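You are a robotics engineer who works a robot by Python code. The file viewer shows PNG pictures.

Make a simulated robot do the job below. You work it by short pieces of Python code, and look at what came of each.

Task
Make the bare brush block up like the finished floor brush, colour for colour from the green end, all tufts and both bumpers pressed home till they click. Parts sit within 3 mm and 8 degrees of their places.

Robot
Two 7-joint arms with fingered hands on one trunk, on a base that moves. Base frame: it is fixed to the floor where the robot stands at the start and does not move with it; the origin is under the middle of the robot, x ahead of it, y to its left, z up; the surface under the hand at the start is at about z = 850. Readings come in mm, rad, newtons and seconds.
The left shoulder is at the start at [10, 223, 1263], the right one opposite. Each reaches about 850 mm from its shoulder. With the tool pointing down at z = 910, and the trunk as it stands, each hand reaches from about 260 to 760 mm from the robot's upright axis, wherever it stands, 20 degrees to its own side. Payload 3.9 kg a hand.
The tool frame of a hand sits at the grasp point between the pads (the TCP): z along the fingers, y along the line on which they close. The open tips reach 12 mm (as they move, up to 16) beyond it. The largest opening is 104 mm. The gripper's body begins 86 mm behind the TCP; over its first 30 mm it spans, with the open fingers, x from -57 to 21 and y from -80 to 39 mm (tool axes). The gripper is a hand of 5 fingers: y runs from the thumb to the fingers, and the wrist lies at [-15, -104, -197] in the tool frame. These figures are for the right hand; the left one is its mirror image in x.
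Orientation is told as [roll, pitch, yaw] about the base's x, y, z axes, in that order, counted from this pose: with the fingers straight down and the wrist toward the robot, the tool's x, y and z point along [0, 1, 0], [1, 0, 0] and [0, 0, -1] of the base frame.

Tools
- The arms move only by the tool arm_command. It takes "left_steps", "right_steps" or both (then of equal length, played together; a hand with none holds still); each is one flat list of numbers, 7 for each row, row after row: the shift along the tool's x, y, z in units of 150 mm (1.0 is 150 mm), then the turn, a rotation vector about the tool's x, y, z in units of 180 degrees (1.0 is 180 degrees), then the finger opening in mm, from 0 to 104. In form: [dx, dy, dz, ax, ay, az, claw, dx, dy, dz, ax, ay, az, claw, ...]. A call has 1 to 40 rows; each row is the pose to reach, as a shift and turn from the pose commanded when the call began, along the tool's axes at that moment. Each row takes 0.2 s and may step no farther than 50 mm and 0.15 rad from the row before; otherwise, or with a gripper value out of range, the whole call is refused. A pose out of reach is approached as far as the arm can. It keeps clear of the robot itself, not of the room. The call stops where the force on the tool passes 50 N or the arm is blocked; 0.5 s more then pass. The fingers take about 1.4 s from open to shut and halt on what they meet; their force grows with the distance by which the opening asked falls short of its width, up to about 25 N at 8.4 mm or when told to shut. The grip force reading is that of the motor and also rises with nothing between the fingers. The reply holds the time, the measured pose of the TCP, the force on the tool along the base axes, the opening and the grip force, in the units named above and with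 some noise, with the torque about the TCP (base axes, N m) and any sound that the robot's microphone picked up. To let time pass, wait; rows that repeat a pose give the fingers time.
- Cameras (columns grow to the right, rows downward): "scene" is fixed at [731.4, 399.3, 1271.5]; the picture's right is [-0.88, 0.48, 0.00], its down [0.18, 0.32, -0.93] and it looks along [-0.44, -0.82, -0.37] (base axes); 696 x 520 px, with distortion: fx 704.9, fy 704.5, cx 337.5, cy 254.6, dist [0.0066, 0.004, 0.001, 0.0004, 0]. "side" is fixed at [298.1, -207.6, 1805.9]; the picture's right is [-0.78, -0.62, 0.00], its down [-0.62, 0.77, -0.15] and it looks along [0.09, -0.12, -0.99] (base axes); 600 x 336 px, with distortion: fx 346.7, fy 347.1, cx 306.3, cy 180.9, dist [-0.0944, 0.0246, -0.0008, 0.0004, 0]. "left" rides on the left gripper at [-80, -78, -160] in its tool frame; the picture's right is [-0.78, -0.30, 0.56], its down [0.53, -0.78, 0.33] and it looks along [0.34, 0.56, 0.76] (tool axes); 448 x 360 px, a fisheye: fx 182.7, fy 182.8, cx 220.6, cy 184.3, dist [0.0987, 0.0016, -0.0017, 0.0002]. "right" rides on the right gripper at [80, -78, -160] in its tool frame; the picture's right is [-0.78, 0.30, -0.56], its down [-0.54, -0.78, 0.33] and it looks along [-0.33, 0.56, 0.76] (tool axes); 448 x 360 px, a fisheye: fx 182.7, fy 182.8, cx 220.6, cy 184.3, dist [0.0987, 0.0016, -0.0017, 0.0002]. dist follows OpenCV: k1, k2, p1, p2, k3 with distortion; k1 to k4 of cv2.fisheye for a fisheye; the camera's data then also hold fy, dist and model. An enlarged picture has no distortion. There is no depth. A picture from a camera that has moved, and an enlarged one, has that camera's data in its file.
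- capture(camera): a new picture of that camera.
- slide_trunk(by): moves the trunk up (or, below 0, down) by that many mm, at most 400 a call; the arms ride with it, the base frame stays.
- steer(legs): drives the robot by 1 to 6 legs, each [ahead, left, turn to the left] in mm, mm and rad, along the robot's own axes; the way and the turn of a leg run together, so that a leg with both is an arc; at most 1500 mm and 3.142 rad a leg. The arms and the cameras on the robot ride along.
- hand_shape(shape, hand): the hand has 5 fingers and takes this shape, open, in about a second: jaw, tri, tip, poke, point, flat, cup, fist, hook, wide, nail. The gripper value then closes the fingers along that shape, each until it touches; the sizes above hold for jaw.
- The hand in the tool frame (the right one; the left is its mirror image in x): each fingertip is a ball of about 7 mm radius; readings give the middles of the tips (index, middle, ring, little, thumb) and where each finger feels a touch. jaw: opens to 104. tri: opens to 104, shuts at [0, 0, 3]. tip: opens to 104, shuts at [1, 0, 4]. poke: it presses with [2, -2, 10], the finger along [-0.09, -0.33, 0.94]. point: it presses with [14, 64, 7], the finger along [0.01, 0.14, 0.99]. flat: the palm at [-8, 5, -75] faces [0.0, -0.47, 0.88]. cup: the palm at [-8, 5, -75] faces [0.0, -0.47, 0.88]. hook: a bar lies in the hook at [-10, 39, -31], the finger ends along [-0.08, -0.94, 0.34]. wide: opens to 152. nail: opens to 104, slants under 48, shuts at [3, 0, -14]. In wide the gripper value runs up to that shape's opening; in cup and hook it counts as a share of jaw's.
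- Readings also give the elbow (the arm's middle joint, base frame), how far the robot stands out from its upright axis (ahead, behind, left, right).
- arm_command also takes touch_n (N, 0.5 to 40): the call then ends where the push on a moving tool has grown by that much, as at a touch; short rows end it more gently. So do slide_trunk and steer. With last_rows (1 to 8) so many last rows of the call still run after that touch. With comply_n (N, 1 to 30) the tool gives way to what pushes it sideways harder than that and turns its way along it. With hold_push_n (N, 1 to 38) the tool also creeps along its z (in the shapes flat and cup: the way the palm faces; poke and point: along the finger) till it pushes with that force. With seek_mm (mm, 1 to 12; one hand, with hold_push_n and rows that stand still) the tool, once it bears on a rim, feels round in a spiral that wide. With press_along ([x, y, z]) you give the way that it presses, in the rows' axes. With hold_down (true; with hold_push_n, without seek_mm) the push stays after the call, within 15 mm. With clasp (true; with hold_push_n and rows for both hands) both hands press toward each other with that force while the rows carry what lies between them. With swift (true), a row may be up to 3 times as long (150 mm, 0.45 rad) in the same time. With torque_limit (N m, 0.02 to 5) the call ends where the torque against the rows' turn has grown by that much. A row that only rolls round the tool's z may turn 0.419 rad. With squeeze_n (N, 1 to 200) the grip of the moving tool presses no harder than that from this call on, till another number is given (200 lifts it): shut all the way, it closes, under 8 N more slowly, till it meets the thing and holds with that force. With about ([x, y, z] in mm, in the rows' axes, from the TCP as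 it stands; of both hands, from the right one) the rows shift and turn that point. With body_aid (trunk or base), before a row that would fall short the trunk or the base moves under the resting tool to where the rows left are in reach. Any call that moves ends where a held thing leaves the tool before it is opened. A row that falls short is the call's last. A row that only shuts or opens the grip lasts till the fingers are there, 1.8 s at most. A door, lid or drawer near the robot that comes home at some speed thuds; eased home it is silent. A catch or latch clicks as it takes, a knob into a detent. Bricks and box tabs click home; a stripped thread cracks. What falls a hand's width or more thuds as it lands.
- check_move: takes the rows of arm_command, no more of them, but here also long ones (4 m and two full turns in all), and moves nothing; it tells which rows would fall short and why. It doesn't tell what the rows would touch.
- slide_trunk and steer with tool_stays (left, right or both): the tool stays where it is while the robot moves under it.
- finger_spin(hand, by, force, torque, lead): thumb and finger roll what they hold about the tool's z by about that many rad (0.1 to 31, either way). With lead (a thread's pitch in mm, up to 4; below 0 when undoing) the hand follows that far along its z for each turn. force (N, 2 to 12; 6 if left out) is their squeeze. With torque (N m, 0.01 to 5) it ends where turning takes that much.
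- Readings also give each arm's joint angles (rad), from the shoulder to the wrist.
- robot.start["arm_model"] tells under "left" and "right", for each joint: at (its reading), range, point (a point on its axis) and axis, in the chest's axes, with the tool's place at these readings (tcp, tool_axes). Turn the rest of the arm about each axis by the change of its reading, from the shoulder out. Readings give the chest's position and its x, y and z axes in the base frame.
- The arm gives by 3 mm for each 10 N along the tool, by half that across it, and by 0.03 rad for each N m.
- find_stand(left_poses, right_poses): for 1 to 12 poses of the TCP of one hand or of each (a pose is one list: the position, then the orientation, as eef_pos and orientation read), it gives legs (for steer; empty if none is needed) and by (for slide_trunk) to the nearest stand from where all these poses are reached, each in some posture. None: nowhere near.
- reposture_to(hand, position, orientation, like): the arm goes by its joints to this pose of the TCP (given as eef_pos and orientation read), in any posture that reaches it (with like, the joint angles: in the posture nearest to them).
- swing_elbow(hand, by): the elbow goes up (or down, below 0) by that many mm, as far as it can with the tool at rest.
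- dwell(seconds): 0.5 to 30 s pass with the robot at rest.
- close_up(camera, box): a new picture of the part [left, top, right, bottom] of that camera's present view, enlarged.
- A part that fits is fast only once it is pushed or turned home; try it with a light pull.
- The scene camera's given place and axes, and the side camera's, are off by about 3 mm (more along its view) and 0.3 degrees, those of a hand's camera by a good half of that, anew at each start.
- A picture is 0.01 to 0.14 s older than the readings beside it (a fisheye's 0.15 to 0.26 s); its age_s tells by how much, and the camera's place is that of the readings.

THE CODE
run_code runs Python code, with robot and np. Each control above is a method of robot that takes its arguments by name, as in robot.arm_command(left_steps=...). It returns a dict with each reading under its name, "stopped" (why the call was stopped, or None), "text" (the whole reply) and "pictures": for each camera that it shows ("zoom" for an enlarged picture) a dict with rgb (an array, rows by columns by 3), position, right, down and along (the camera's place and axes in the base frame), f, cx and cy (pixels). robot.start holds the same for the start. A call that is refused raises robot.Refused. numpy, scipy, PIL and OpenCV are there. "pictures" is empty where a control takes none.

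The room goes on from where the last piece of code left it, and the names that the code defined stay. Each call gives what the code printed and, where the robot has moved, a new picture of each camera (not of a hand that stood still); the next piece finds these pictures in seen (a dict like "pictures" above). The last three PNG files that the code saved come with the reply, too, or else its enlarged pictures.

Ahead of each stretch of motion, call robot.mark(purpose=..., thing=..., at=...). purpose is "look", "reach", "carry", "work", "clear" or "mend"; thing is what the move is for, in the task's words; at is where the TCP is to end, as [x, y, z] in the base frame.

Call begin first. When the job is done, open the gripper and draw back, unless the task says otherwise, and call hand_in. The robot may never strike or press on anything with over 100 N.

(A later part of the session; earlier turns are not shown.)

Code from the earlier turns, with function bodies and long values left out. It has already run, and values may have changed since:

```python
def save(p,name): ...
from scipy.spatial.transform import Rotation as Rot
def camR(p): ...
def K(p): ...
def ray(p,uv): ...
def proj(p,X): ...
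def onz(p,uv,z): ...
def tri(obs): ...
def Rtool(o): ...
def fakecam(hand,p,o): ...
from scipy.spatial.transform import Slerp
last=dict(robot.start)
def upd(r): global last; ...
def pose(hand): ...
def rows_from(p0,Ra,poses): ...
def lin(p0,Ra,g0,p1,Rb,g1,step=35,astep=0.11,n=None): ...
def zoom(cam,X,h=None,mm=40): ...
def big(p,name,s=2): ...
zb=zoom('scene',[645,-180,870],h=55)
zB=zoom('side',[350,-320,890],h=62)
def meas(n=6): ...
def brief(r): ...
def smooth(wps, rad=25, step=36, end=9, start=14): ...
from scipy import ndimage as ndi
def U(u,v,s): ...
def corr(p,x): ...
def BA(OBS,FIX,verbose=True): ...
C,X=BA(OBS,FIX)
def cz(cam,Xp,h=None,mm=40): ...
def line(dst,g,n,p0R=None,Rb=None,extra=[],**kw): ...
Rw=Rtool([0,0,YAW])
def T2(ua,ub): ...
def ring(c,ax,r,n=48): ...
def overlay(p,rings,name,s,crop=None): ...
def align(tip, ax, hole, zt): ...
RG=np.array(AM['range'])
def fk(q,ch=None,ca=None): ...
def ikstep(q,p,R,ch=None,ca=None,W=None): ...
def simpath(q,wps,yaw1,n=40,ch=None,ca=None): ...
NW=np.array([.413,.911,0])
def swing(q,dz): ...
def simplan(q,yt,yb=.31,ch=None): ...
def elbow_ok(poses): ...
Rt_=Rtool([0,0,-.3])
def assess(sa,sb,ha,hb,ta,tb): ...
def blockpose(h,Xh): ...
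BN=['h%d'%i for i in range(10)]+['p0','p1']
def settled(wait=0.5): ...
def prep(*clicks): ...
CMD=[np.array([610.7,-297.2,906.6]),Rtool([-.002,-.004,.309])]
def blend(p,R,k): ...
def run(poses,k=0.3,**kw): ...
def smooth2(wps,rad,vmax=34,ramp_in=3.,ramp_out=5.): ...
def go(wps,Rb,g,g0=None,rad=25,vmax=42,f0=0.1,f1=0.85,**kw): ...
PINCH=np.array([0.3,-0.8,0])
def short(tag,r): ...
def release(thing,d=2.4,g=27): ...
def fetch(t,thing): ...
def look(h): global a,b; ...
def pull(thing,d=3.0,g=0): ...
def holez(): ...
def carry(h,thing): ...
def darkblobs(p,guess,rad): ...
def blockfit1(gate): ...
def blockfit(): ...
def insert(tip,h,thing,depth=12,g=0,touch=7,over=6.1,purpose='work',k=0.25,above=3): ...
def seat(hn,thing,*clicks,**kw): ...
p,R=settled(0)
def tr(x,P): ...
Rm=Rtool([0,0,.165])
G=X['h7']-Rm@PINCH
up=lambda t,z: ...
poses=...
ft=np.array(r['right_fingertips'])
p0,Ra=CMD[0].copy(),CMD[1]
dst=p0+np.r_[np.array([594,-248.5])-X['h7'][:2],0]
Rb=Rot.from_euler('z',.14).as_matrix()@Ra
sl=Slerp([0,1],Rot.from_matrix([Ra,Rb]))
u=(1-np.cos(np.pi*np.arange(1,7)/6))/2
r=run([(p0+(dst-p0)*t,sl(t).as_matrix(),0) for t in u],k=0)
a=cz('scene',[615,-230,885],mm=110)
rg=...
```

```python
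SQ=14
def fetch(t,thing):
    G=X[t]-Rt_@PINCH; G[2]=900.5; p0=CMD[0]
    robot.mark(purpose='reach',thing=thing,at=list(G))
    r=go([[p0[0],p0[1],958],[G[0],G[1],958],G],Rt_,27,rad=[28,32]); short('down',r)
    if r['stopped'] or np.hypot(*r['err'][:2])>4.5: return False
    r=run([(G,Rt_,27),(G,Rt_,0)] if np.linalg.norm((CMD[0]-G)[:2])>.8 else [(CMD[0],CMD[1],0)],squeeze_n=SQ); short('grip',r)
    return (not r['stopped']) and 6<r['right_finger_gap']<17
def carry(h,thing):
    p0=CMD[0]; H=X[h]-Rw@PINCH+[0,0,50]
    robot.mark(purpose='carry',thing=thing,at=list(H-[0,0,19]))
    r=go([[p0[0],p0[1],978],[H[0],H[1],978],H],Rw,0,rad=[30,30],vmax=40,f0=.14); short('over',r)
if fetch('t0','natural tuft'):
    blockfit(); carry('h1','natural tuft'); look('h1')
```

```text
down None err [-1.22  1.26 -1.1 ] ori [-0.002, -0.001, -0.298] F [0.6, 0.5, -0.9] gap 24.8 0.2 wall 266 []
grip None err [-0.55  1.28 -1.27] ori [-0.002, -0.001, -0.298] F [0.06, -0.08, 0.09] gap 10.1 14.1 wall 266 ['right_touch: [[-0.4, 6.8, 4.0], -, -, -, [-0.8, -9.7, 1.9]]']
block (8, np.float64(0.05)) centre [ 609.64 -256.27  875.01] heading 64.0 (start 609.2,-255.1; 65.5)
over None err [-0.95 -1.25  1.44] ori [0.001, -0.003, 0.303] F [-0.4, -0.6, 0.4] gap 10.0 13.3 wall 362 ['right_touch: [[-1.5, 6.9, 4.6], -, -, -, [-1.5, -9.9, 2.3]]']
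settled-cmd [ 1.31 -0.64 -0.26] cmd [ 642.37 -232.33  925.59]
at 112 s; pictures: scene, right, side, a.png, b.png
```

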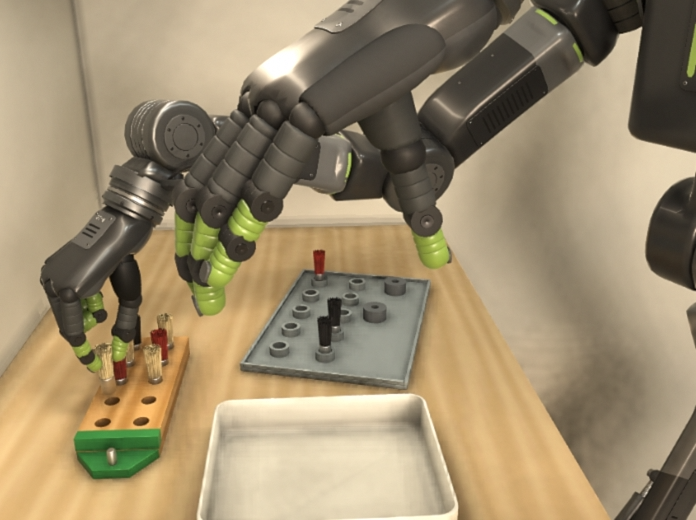

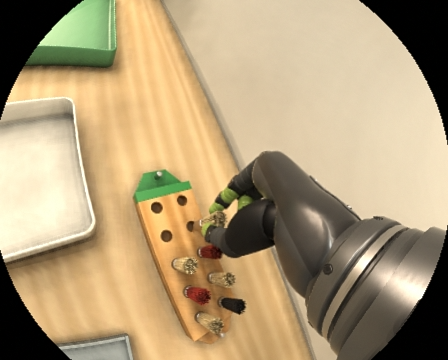

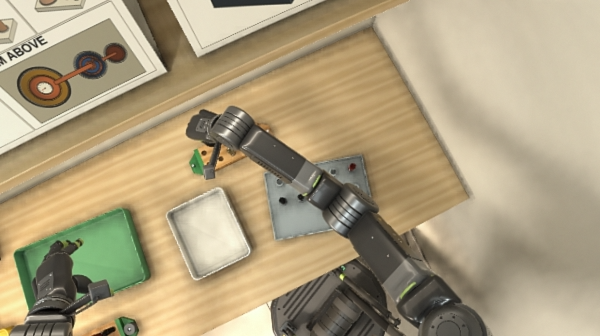

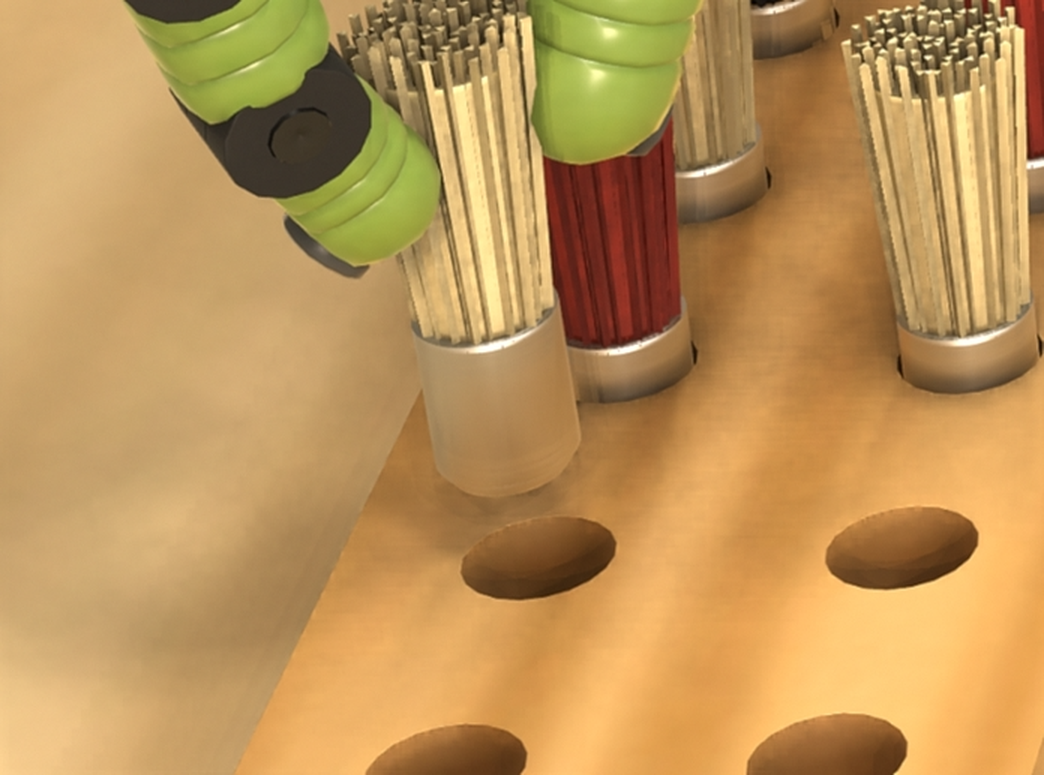

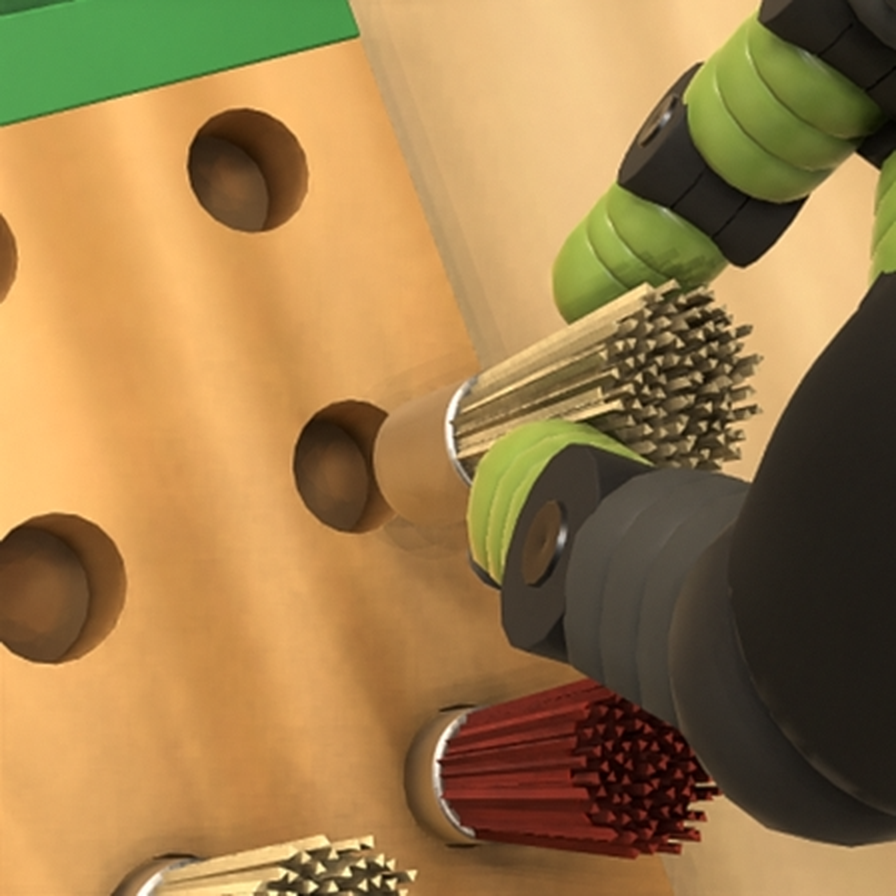

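```python
seat('h1','natural tuft',(507.5,448),(432,460),(538.5,558),(354,467),(437,27),(684,376))
```

```text
tip [ 642.89 -234.47  884.52] hole [ 641.56 -231.38  875.31] shift [-1.33  3.09 -9.22] tilt 1.2 [ 0.02 -0.01  1.  ] [0.1, 0.1] [0.3, 0.3] [0.0, 0.0]
moved since [0. 0. 0.]
vs model hole [-0.24  0.53  0.15] tip in tool [-1.13 -1.2  40.81]
command shift [-0.12  2.02 -9.56]
press None err [0.23 0.27 2.54] ori [0.001, -0.005, 0.303] F [-2.7, -0.8, 5.1] gap 10.0 14.1 wall 364 ['right_touch: [[-0.8, 6.0, 4.2], -, -, -, [-0.8, -8.9, 1.4]]', 'heard: snap']
off expected home [ 0.23  0.27 -0.46]
pull None err [ 0.03  0.47 -2.7 ] ori [0.001, -0.001, 0.303] F [0.14, 0.11, -1.3] gap 9.8 14.4 wall 363 ['right_touch: [[0.5, 6.1, 4.2], -, -, -, [-0.9, -8.4, 1.9]]']
at 114 s; pictures: scene, right, side, c.png, a.png
```

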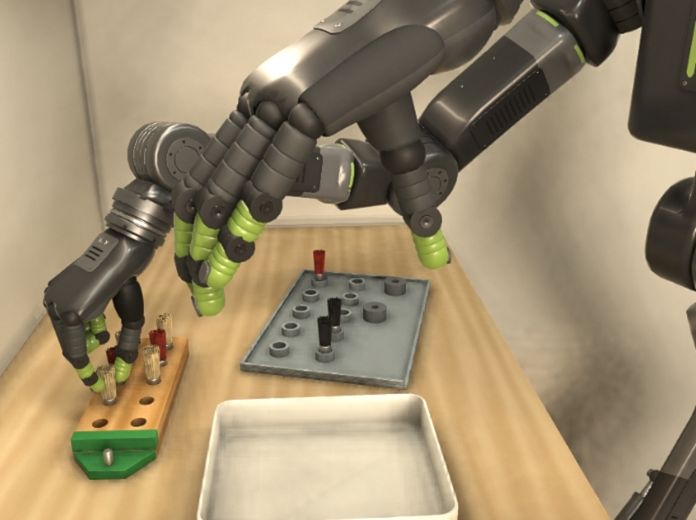

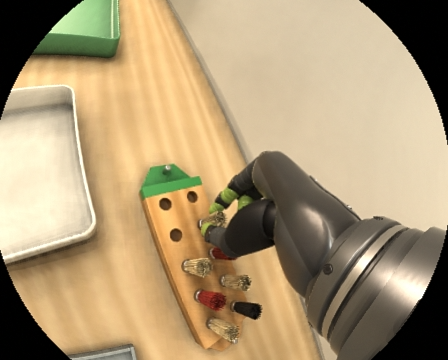

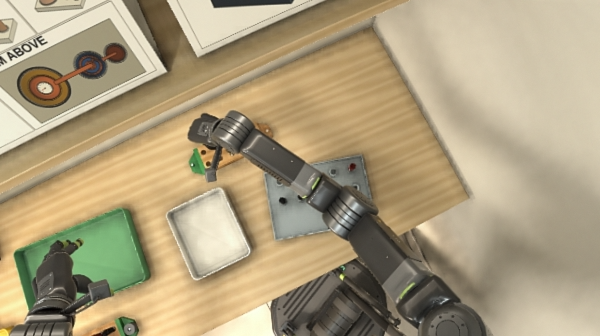

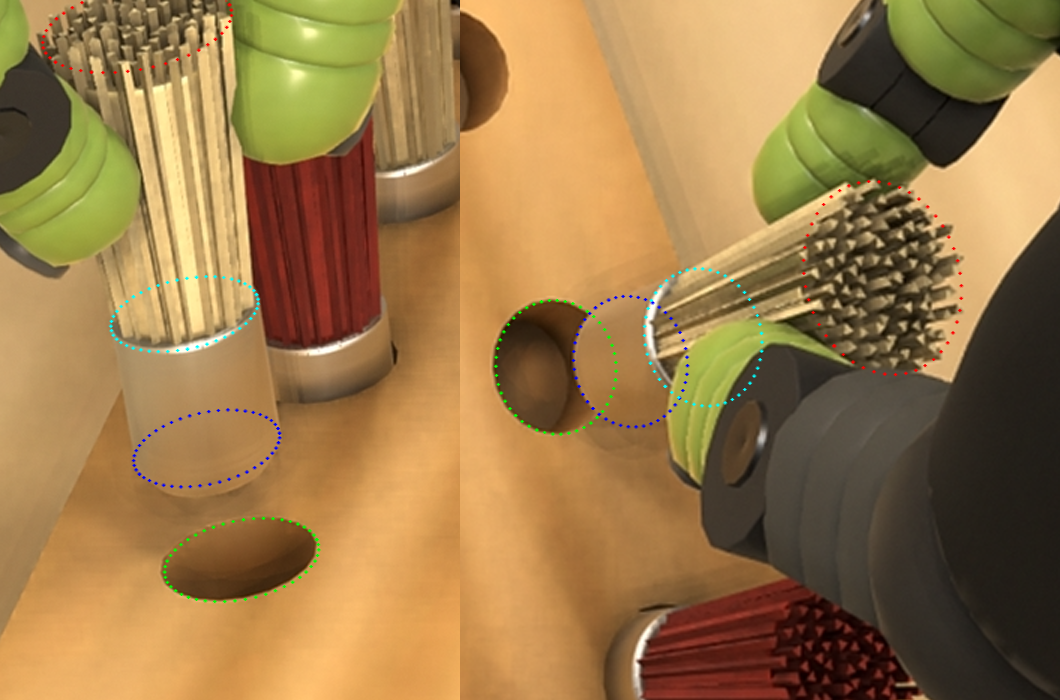

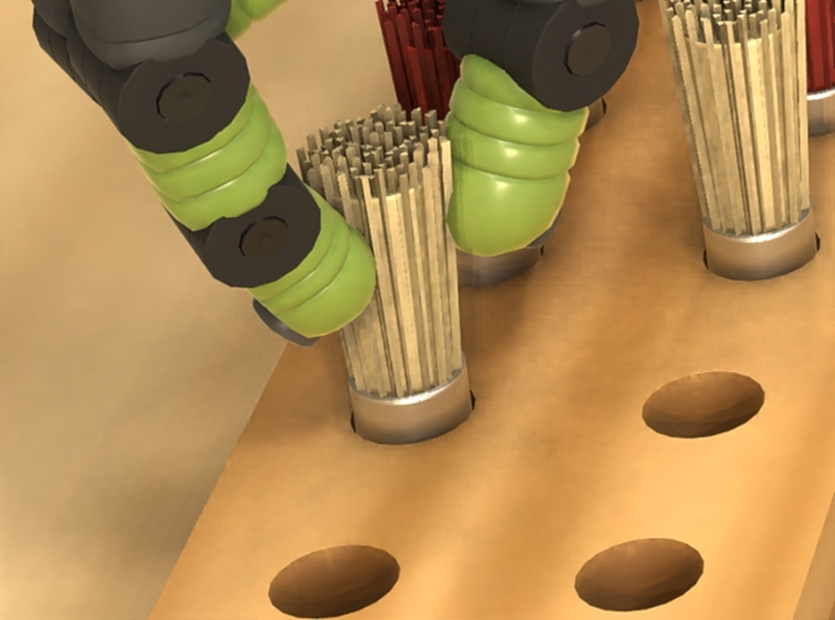

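```python
release('natural tuft',2.0)
if fetch('t4','red tuft'):
    blockfit(); carry('h6','red tuft'); look('h6')
```

```text
release None err [ 0.33  0.47 -0.1 ] ori [0.001, -0.003, 0.303] F [0.2, 0.4, 0.3] gap 26.8 0.0 wall 363 []
down None err [-0.41 -1.44 -0.1 ] ori [0.003, -0.001, -0.295] F [-0.3, 0.2, 0.3] gap 26.7 0.0 wall 173 []
grip None err [-0.39 -1.21 -0.17] ori [0.003, -0.001, -0.295] F [0.17, 0.0, 0.25] gap 12.8 11.0 wall 173 ['right_touch: [[-2.0, 6.5, 4.6], -, -, -, [0.0, -8.1, 2.5]]']
block (6, np.float64(0.06)) centre [ 611.39 -256.4   875.01] heading 63.3 (start 609.2,-255.1; 65.5)
over None err [ 0.84 -0.58  0.96] ori [0.002, -0.002, 0.305] F [0.2, 0.3, -0.4] gap 10.6 13.7 wall 343 ['right_touch: [[-1.1, 8.0, 3.8], -, -, -, [-0.4, -7.6, 2.1]]']
settled-cmd [ 1.94  1.82 -0.66] cmd [ 612.71 -216.49  925.43]
at 127 s; pictures: scene, right, side, a.png, b.png
```

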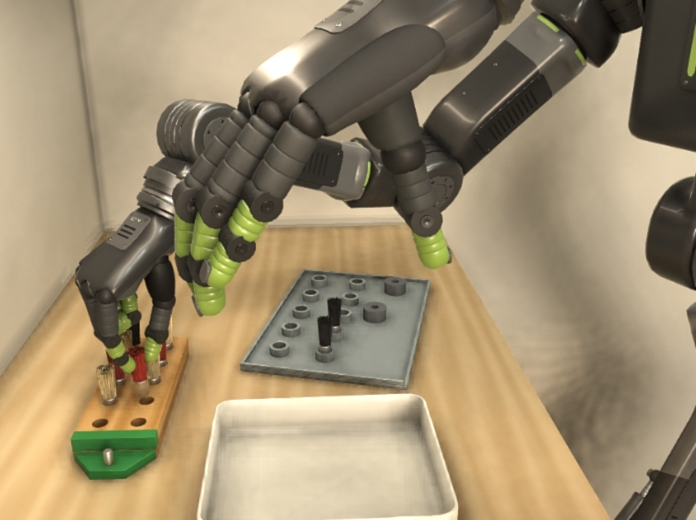

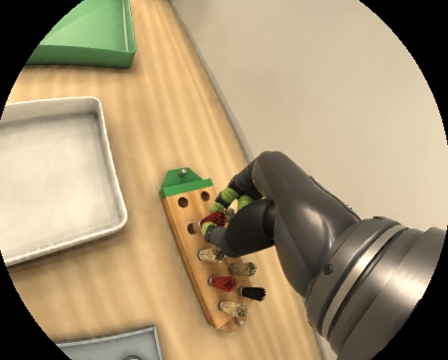

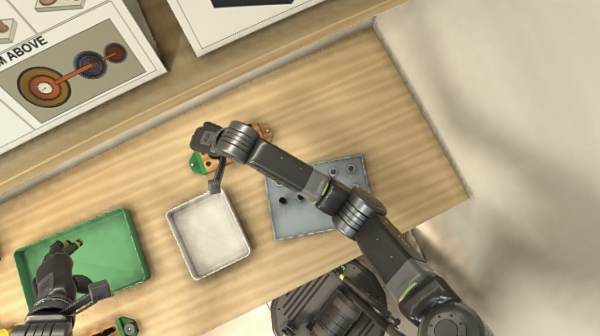

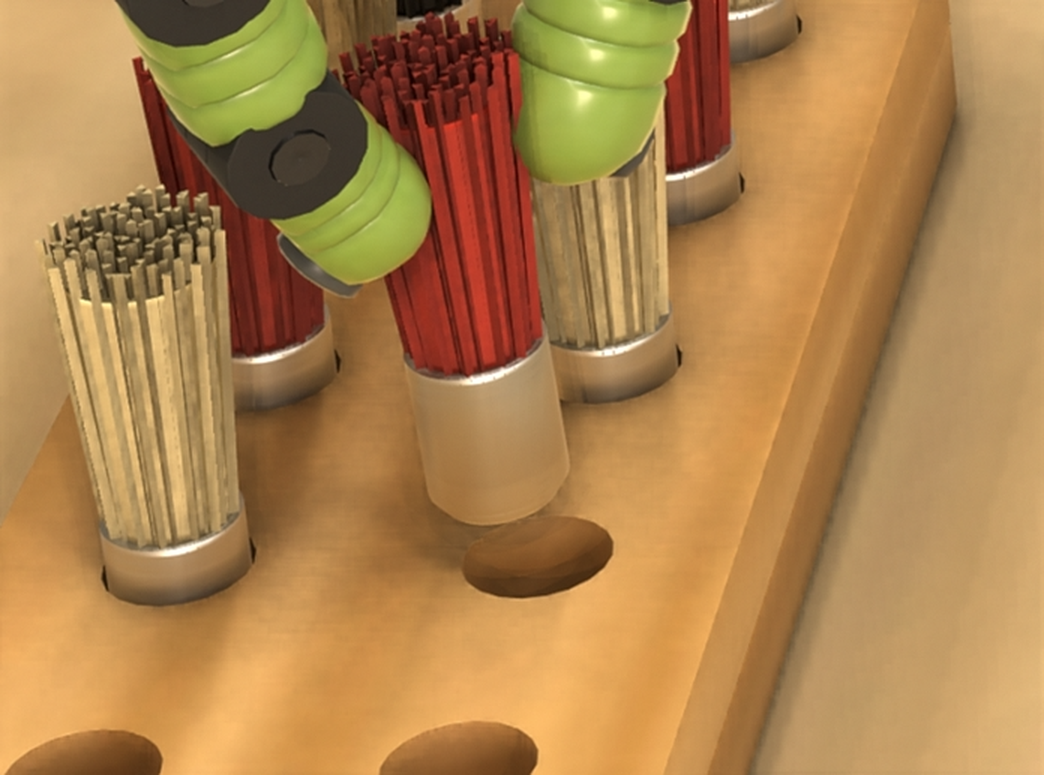

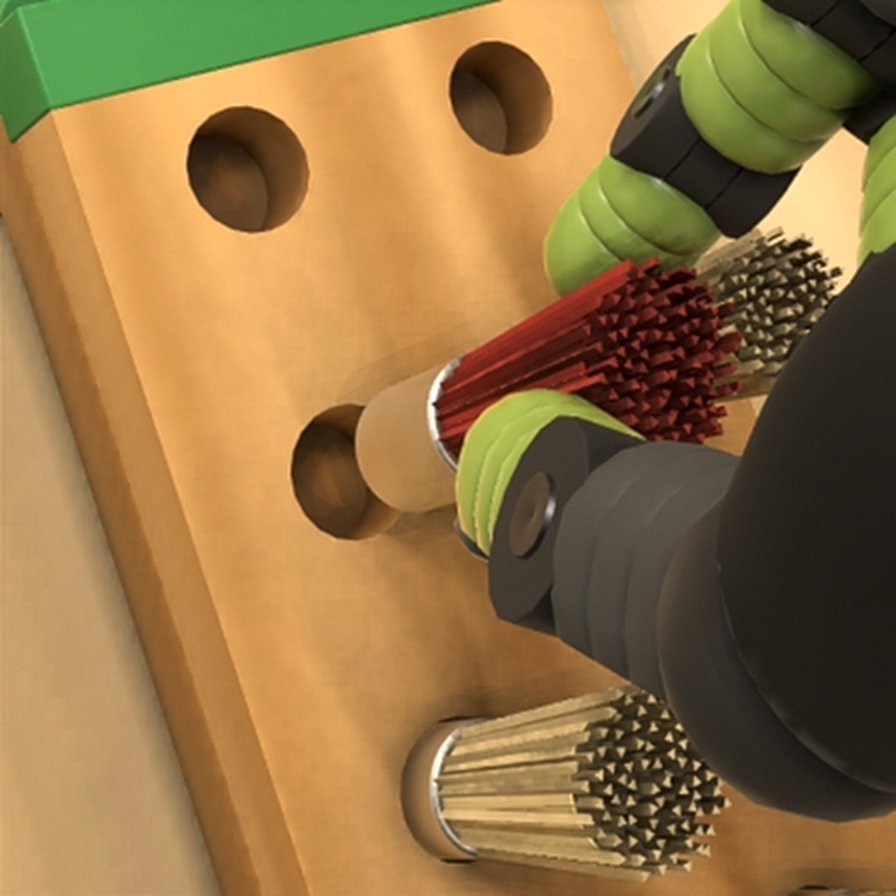

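```python
seat('h6','red tuft',(497.5,478),(414,446),(537.5,557),(352,472.5),(428,60),(665,352),k=.35)
```

```text
tip [ 613.95 -217.04  882.04] hole [ 611.15 -216.08  874.78] shift [-2.8   0.96 -7.26] tilt 1.9 [ 0.03 -0.    1.  ] [0.4, 0.4] [0.5, 0.5] [0.7, 0.7]
moved since [ 0. -0.  0.]
vs model hole [-0.46  0.2  -0.35] tip in tool [-2.01 -1.44 42.72]
command shift [-1.06  1.92 -7.34]
press None err [-0.44  0.64  2.04] ori [0.0, -0.004, 0.305] F [-2.4, -1.1, 5.5] gap 11.2 13.9 wall 344 ['right_touch: [[-1.2, 7.9, 3.0], -, -, -, [-1.0, -9.2, 2.2]]', 'heard: snap']
off expected home [-0.44  0.64 -0.96]
pull None err [ 0.76 -0.96 -0.76] ori [0.0, -0.002, 0.305] F [0.19, 0.12, -2.04] gap 11.1 14.0 wall 343 ['right_touch: [[-0.9, 7.2, 2.8], -, -, -, [-1.2, -8.7, 1.6]]']
at 130 s; pictures: scene, right, side, c.png, a.png
```

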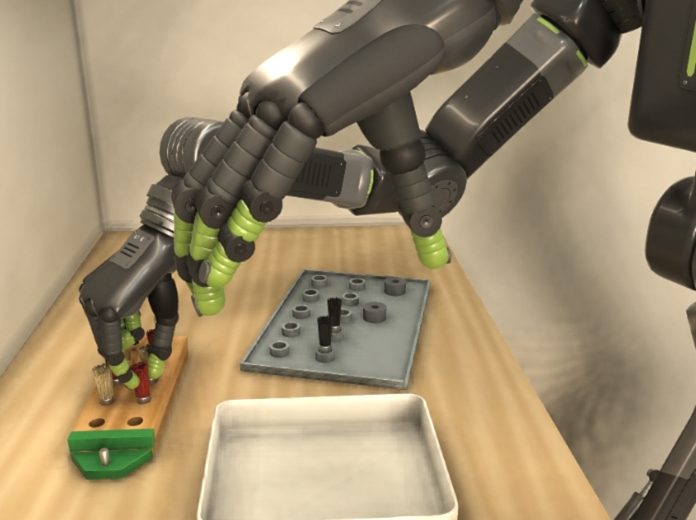

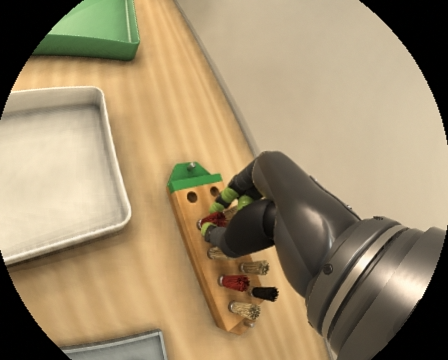

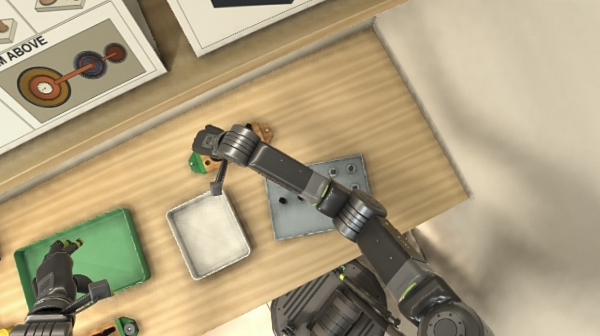

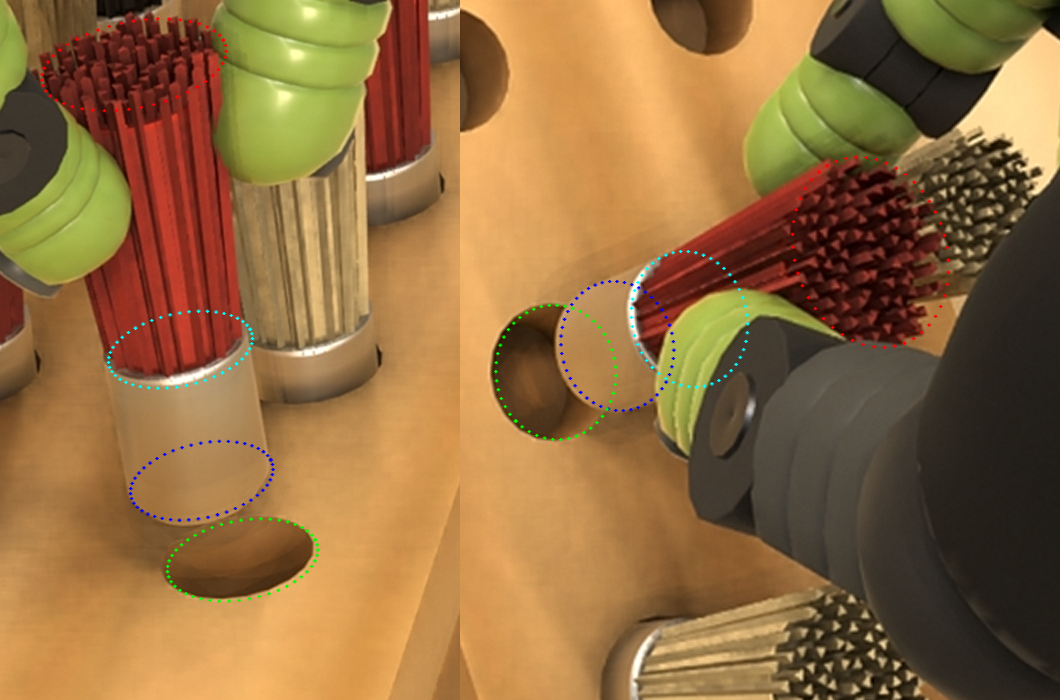

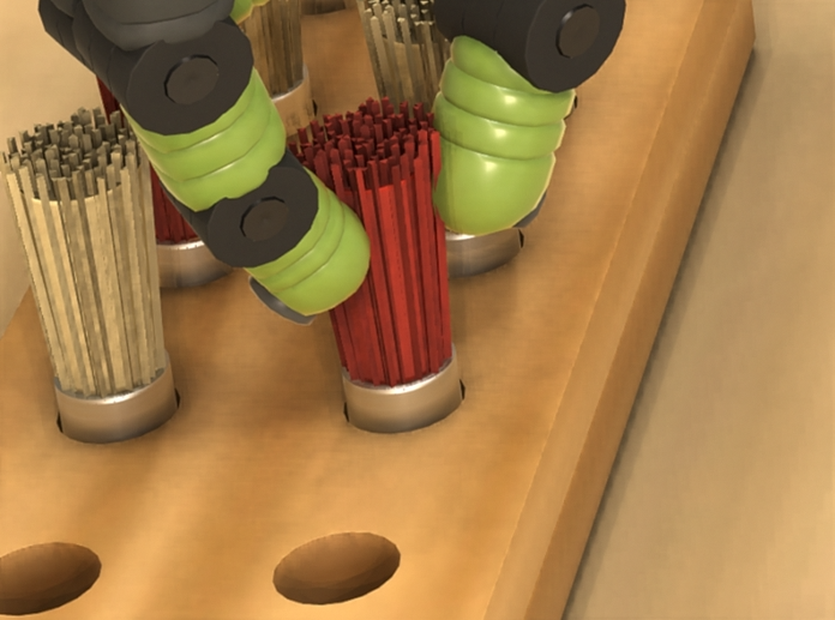

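```python
zBc=corr(zB,C['side'])
cn=[onz(zBc,U(*uv,2),862) for uv in [(1148,637),(1019,30),(106,197),(1010,657)]]; print(cn)
for bname in ('b0','b1'):
    for P,Q in ((cn[0],cn[1]),(cn[0],cn[3])):
        d=(Q-P)[:2]/np.linalg.norm((Q-P)[:2]); w=(X[bname]-P)[:2]; print(bname,'to rim',abs(d[0]*w[1]-d[1]*w[0]))
zbc=corr(zb,C['scene']); print('ledge',[onz(zbc,U(470,625,1.5),z) for z in (858,859,860,861)])
q0=np.array(last['right_joint angles'])
def trial(q,t,yt,h,yb):
    cur=fk(q)[0]
    q,E=simpath(q,[[cur[0],cur[1],950],[*X[t][:2],950],[*X[t][:2],870]],yt); qt=q.copy()
    q,E2=simpath(q,[[*X[t][:2],950],[*X[h][:2],950],[*X[h][:2],873]],yb)
    A=np.r_[E,E2]; print(t,yt,'wall',int((A@NW).min()+535),'elbow',E[-1],'low',A[:,2].min().round(),'margin',np.minimum(qt-RG[:,0],RG[:,1]-qt).round(2),'end',E2[-1]); return q
for y in (.25,.1,-1.0): trial(q0,'b0',y,'p0',-.47)
q1=trial(q0,'b0',.2,'p0',-.47)
for y in (0.1,-.1,-.3,-.5): trial(q1,'b1',y,'p1',-.47)
```

```text
[array([ 175.44, -348.75,  862.  ]), array([ 312.01, -467.22,  862.  ]), array([ 490.39, -260.95,  862.  ]), array([ 202.9 , -319.55,  862.  ])]
b0 to rim 124.04105200709333
b0 to rim 50.827050033831725
b1 to rim 37.944483768820746
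b1 to rim 39.95367873749451
ledge [array([ 656.22, -155.98,  858.  ]), array([ 656.4 , -154.64,  859.  ]), array([ 656.59, -153.29,  860.  ]), array([ 656.77, -151.95,  861.  ])]
b0 0.25 wall 144 elbow [ -88.65 -378.46  992.76] low 971.0 margin [0.73 0.89 2.37 0.21 2.27 0.78 2.95] end [ 271.13 -203.93 1063.92]
b0 0.1 wall 153 elbow [ -91.51 -369.41  988.74] low 968.0 margin [0.73 0.86 2.4  0.18 2.42 0.76 2.89] end [ 271.17 -204.07 1063.96]
b0 -1.0 wall 244 elbow [ -33.52 -303.36  948.46] low 946.0 margin [0.95 0.66 2.38 0.21 2.45 0.19 1.89] end [ 271.56 -205.45 1064.36]
b0 0.2 wall 147 elbow [ -89.91 -375.38  991.45] low 970.0 margin [0.73 0.88 2.38 0.2  2.32 0.77 3.  ] end [ 271.14 -203.97 1063.93]
b1 0.1 wall 127 elbow [-168.32 -344.38 1017.22] low 971.0 margin [0.47 0.76 2.07 0.14 2.18 0.85 2.83] end [ 166.26 -337.97  998.68]
b1 -0.1 wall 137 elbow [-171.66 -333.67 1014.56] low 967.0 margin [0.46 0.72 2.13 0.1  2.38 0.85 2.92] end [ 166.19 -339.24  999.21]
b1 -0.3 wall 148 elbow [-170.17 -326.1  1010.2 ] low 962.0 margin [0.47 0.7  2.2  0.07 2.59 0.8  2.67] end [ 166.14 -340.38  999.69]
b1 -0.5 wall 160 elbow [-163.33 -322.29 1003.92] low 958.0 margin [0.5  0.7  2.29 0.05 2.79 0.71 2.43] end [ 166.11 -340.94  999.93]
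at 130 s; pictures: none, as the robot has not moved
```

```python
PB=np.array([0.2,-0.7,0])
def fetchb(t,yaw):
    Rb=Rtool([0,0,yaw]); G=X[t]-Rb@PB; G[2]=870.8; p0=CMD[0]
    robot.mark(purpose='reach',thing='bumper',at=list(G))
    r=go([[p0[0],p0[1],955],[G[0],G[1],955],G+[0,0,0]],Rb,41,g0=float(last['right_finger_gap']) if last['right_finger_gap']>35 else 27,rad=[28,35],f0=.15,f1=.75); short('down',r)
    if r['stopped'] or np.hypot(*r['err'][:2])>4: return False
    r=run([(G,Rb,41),(G,Rb,0)] if np.linalg.norm((CMD[0]-G)[:2])>.8 else [(CMD[0],CMD[1],0)],squeeze_n=SQ); short('grip',r); print(r['right_fingertips'])
    return (not r['stopped']) and 22<r['right_finger_gap']<33
X['b0']=X['b0']+[0.4,0.4,0]; X['b1']=X['b1']+[0.3,0,0]
release('red tuft',2.6)
ok=fetchb('b0',.2); print(ok); settled(0.5)
blockfit()
a=cz('scene',X['b0']+[0,0,3],mm=55); big(a,'a.png',1.5)
b=cz('right',X['b0'],h=38); big(b,'b.png',2)
```

```text
release None err [-0.04 -0.66 -0.56] ori [0.002, -0.002, 0.305] F [0.4, -0.1, 0.3] gap 26.5 0.0 wall 344 []
down None err [-1.42 -0.81  0.9 ] ori [0.001, 0.003, 0.201] F [0.3, -0.3, -0.7] gap 39.8 0.0 wall 156 []
grip None err [-0.99 -0.57  0.53] ori [0.001, 0.003, 0.201] F [0.13, -0.22, 0.3] gap 23.5 13.8 wall 156 ['right_touch: [[-0.3, 12.2, 4.0], -, -, -, [0.3, -16.3, 2.9]]']
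[[0.1, 17.5, 4.3], [-8.3, -3.2, -52.9], [-24.9, -7.3, -61.1], [-35.8, -7.4, -67.2], [-0.2, -20.7, 3.1]]
True
block (4, np.float64(0.04)) centre [ 613.31 -256.87  875.01] heading 62.5 (start 609.2,-255.1; 65.5)
at 138 s; pictures: scene, right, side, a.png, b.png
```

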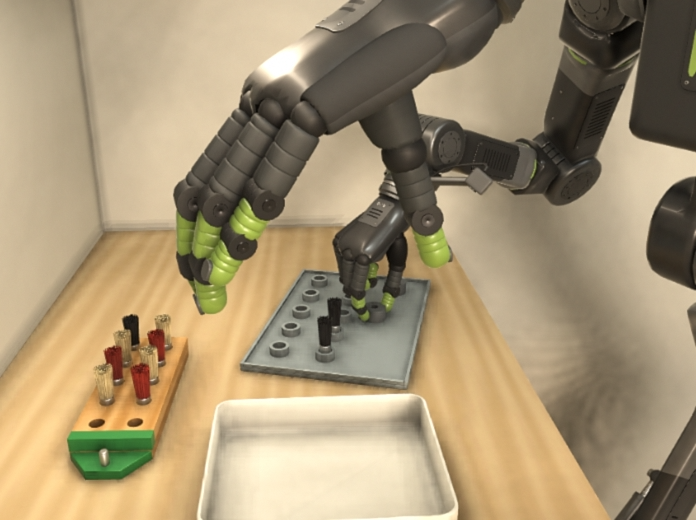

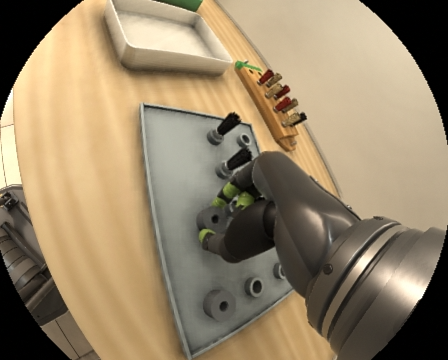

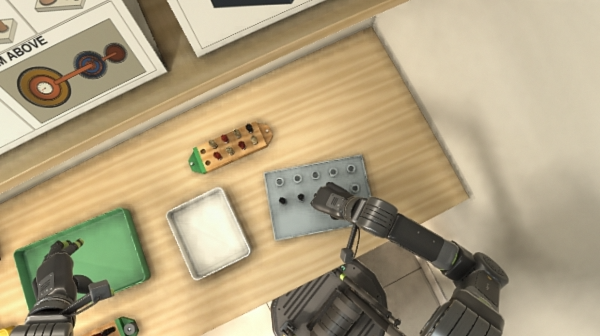

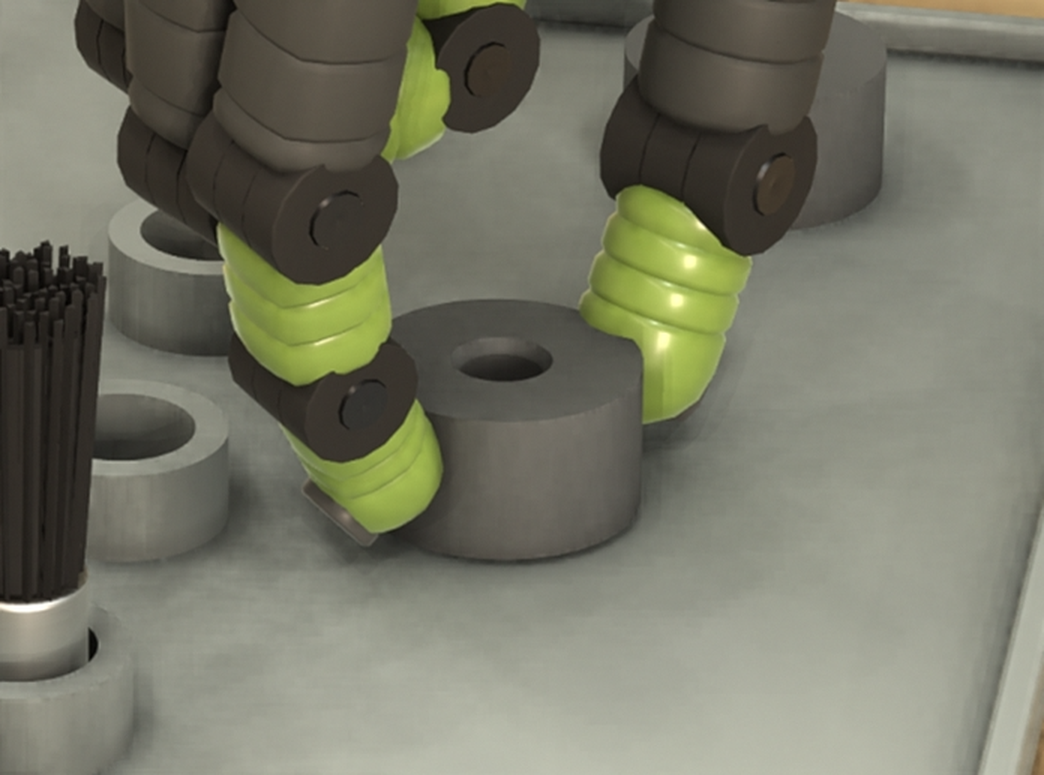

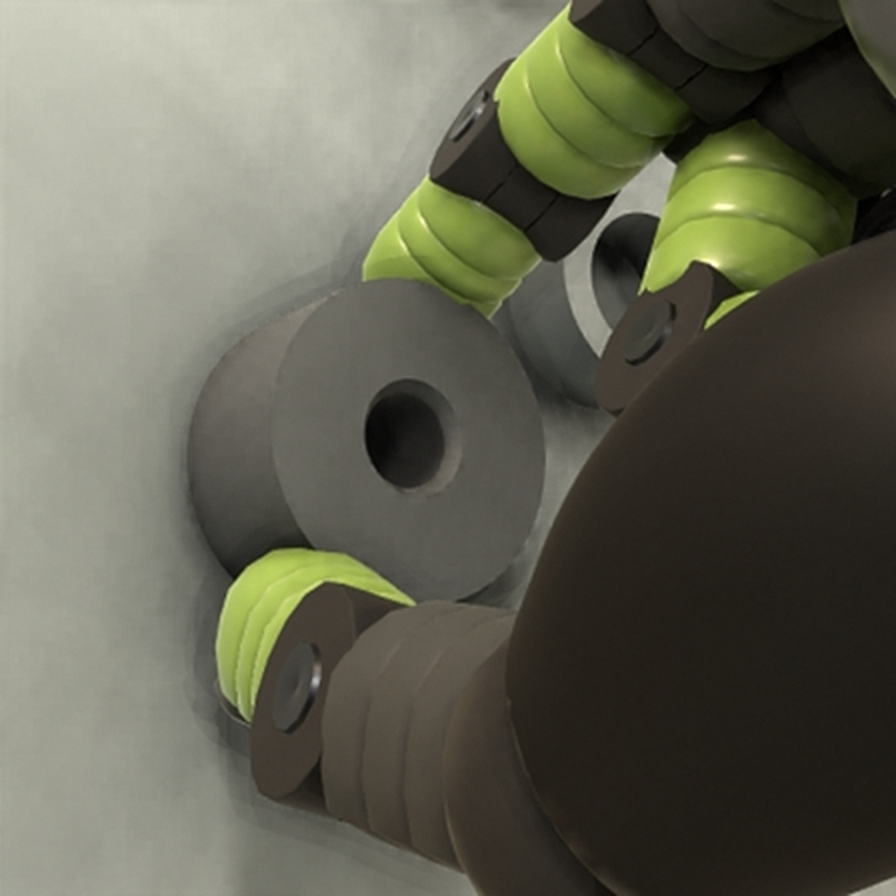

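```python
p,R=settled(0); c,e=T2((502,359),(413,436)); BT=R.T@(c-p); print(c,e,'top centre in tool',BT)
def pins():
    out={}
    for n in ('p0','p1'):
        z=cz('side',X[n],h=50); uv=proj(z,X[n]); g=z['rgb'].astype(float).min(2); u0,v0=int(uv[0]),int(uv[1]); w=g[v0-12:v0+13,u0-12:u0+13]
        m=w>(w.max()*.85); cy,cx=ndi.center_of_mass(m); out[n]=onz(z,(u0-12+cx,v0-12+cy),875.1); print(n,out[n],out[n]-X[n],m.sum())
    return out
pp=pins()
Rp=Rtool([0,0,-.46])
def carryb(pn):
    p0=CMD[0]; H=X[pn]+[0,0,16+5]-Rp@BT
    robot.mark(purpose='carry',thing='bumper',at=list(H-[0,0,19]))
    r=go([[p0[0],p0[1],955],[H[0],H[1],955],H],Rp,0,rad=[35,32],vmax=40,f0=.12,f1=.8); short('over',r)
carryb('p0')
p,R=settled(0.8); print(p-CMD[0])
a=cz('scene',X['p0']+[0,0,8],mm=50); big(a,'a.png',1.5)
b=cz('right',X['p0']+[0,0,8],h=38); big(b,'b.png',2)
```

```text
[ 300.08 -290.17  873.62] [0.5, 0.5] top centre in tool [-0.49 -0.87 -3.44]
p0 [ 664.07 -154.73  875.1 ] [-1.82  1.23 -0.22] 23
p1 [ 559.89 -356.8   875.1 ] [-0.84  0.98  0.39] 22
over None err [ 0.91 -0.39 -0.37] ori [0.0, 0.002, -0.456] F [0.2, -0.2, 0.3] gap 23.6 13.9 wall 440 ['right_touch: [[0.1, 13.5, 3.8], -, -, -, [0.4, -16.1, 3.1]]']
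[1.05 1.21 0.57]
at 143 s; pictures: scene, right, side, a.png, b.png
```

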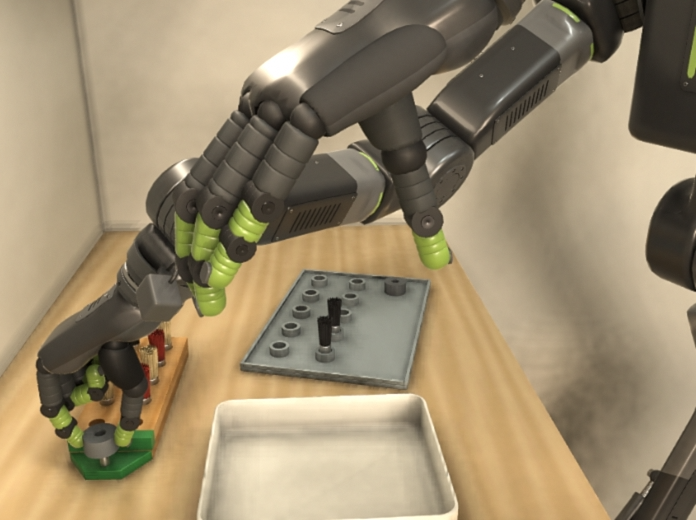

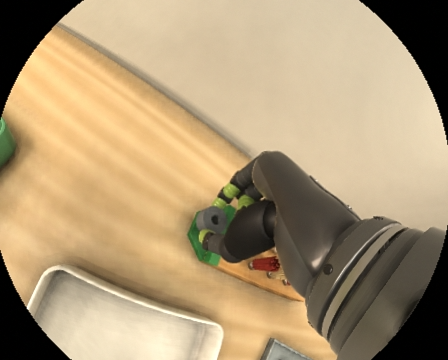

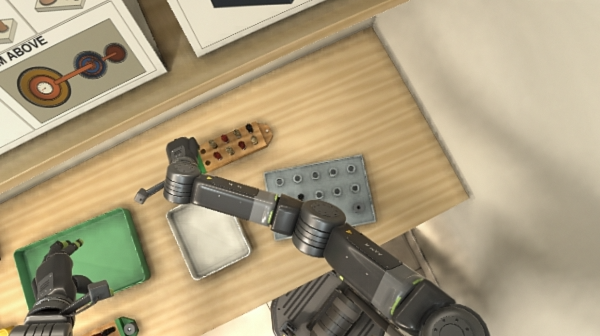

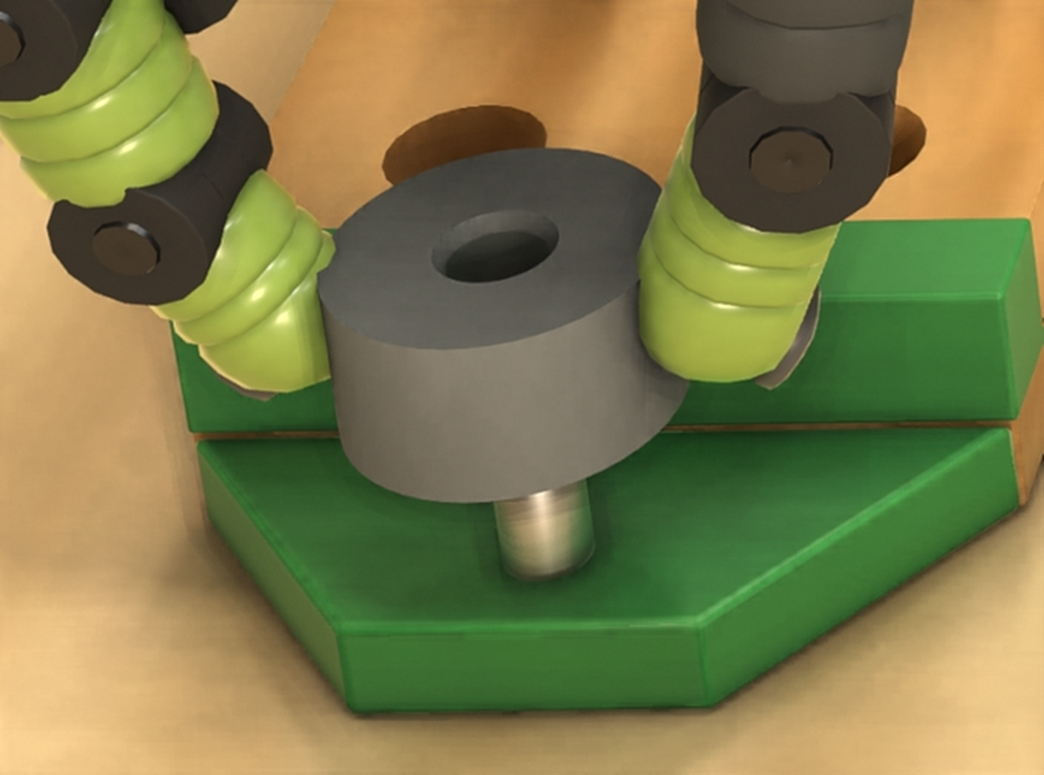

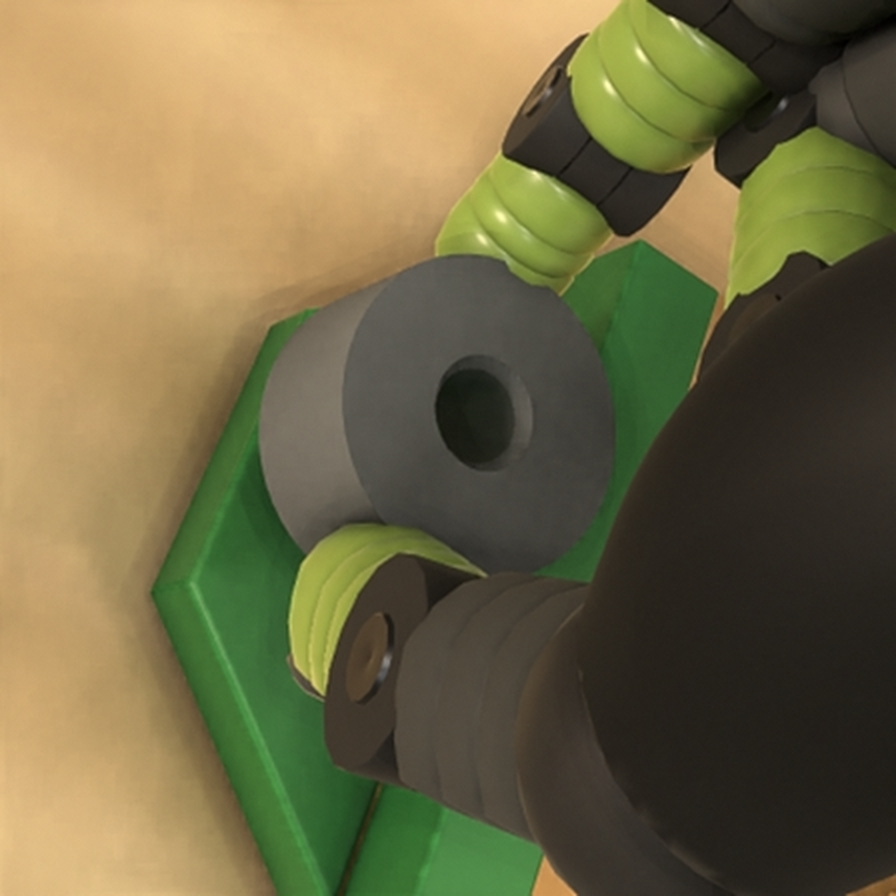

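```python
c,e=T2((495.5,246.5),(484,412)); print('top centre',c,e,'in tool',R.T@(c-p),'pin',X['p0'],'foot seen',onz(a,U(547,553,1.5),861.2))
ct=p+R@BT
rg=[(ring(c,[0,0,1],15),(255,0,0)),(ring(c-[0,0,16],[0,0,1],15),(255,255,0)),(ring(np.r_[X['p0'][:2],861.2],[0,0,1],4),(0,255,255)),(ring(X['p0'],[0,0,1],4),(0,0,255)),(ring(X['h0'],[0,0,1],7.4),(0,255,0)),(ring(X['h5'],[0,0,1],7.4),(0,255,0))]
overlay(a,rg,'a.png',1.5); overlay(b,rg,'b.png',2);
```

```text
top centre [ 666.94 -154.48  895.84] [0.4, 0.4] in tool [-0.26 -1.29 -2.5 ] pin [ 665.89 -155.96  875.32] foot seen [ 666.02 -155.98  861.2 ]
at 143 s; pictures: a.png, b.png
```

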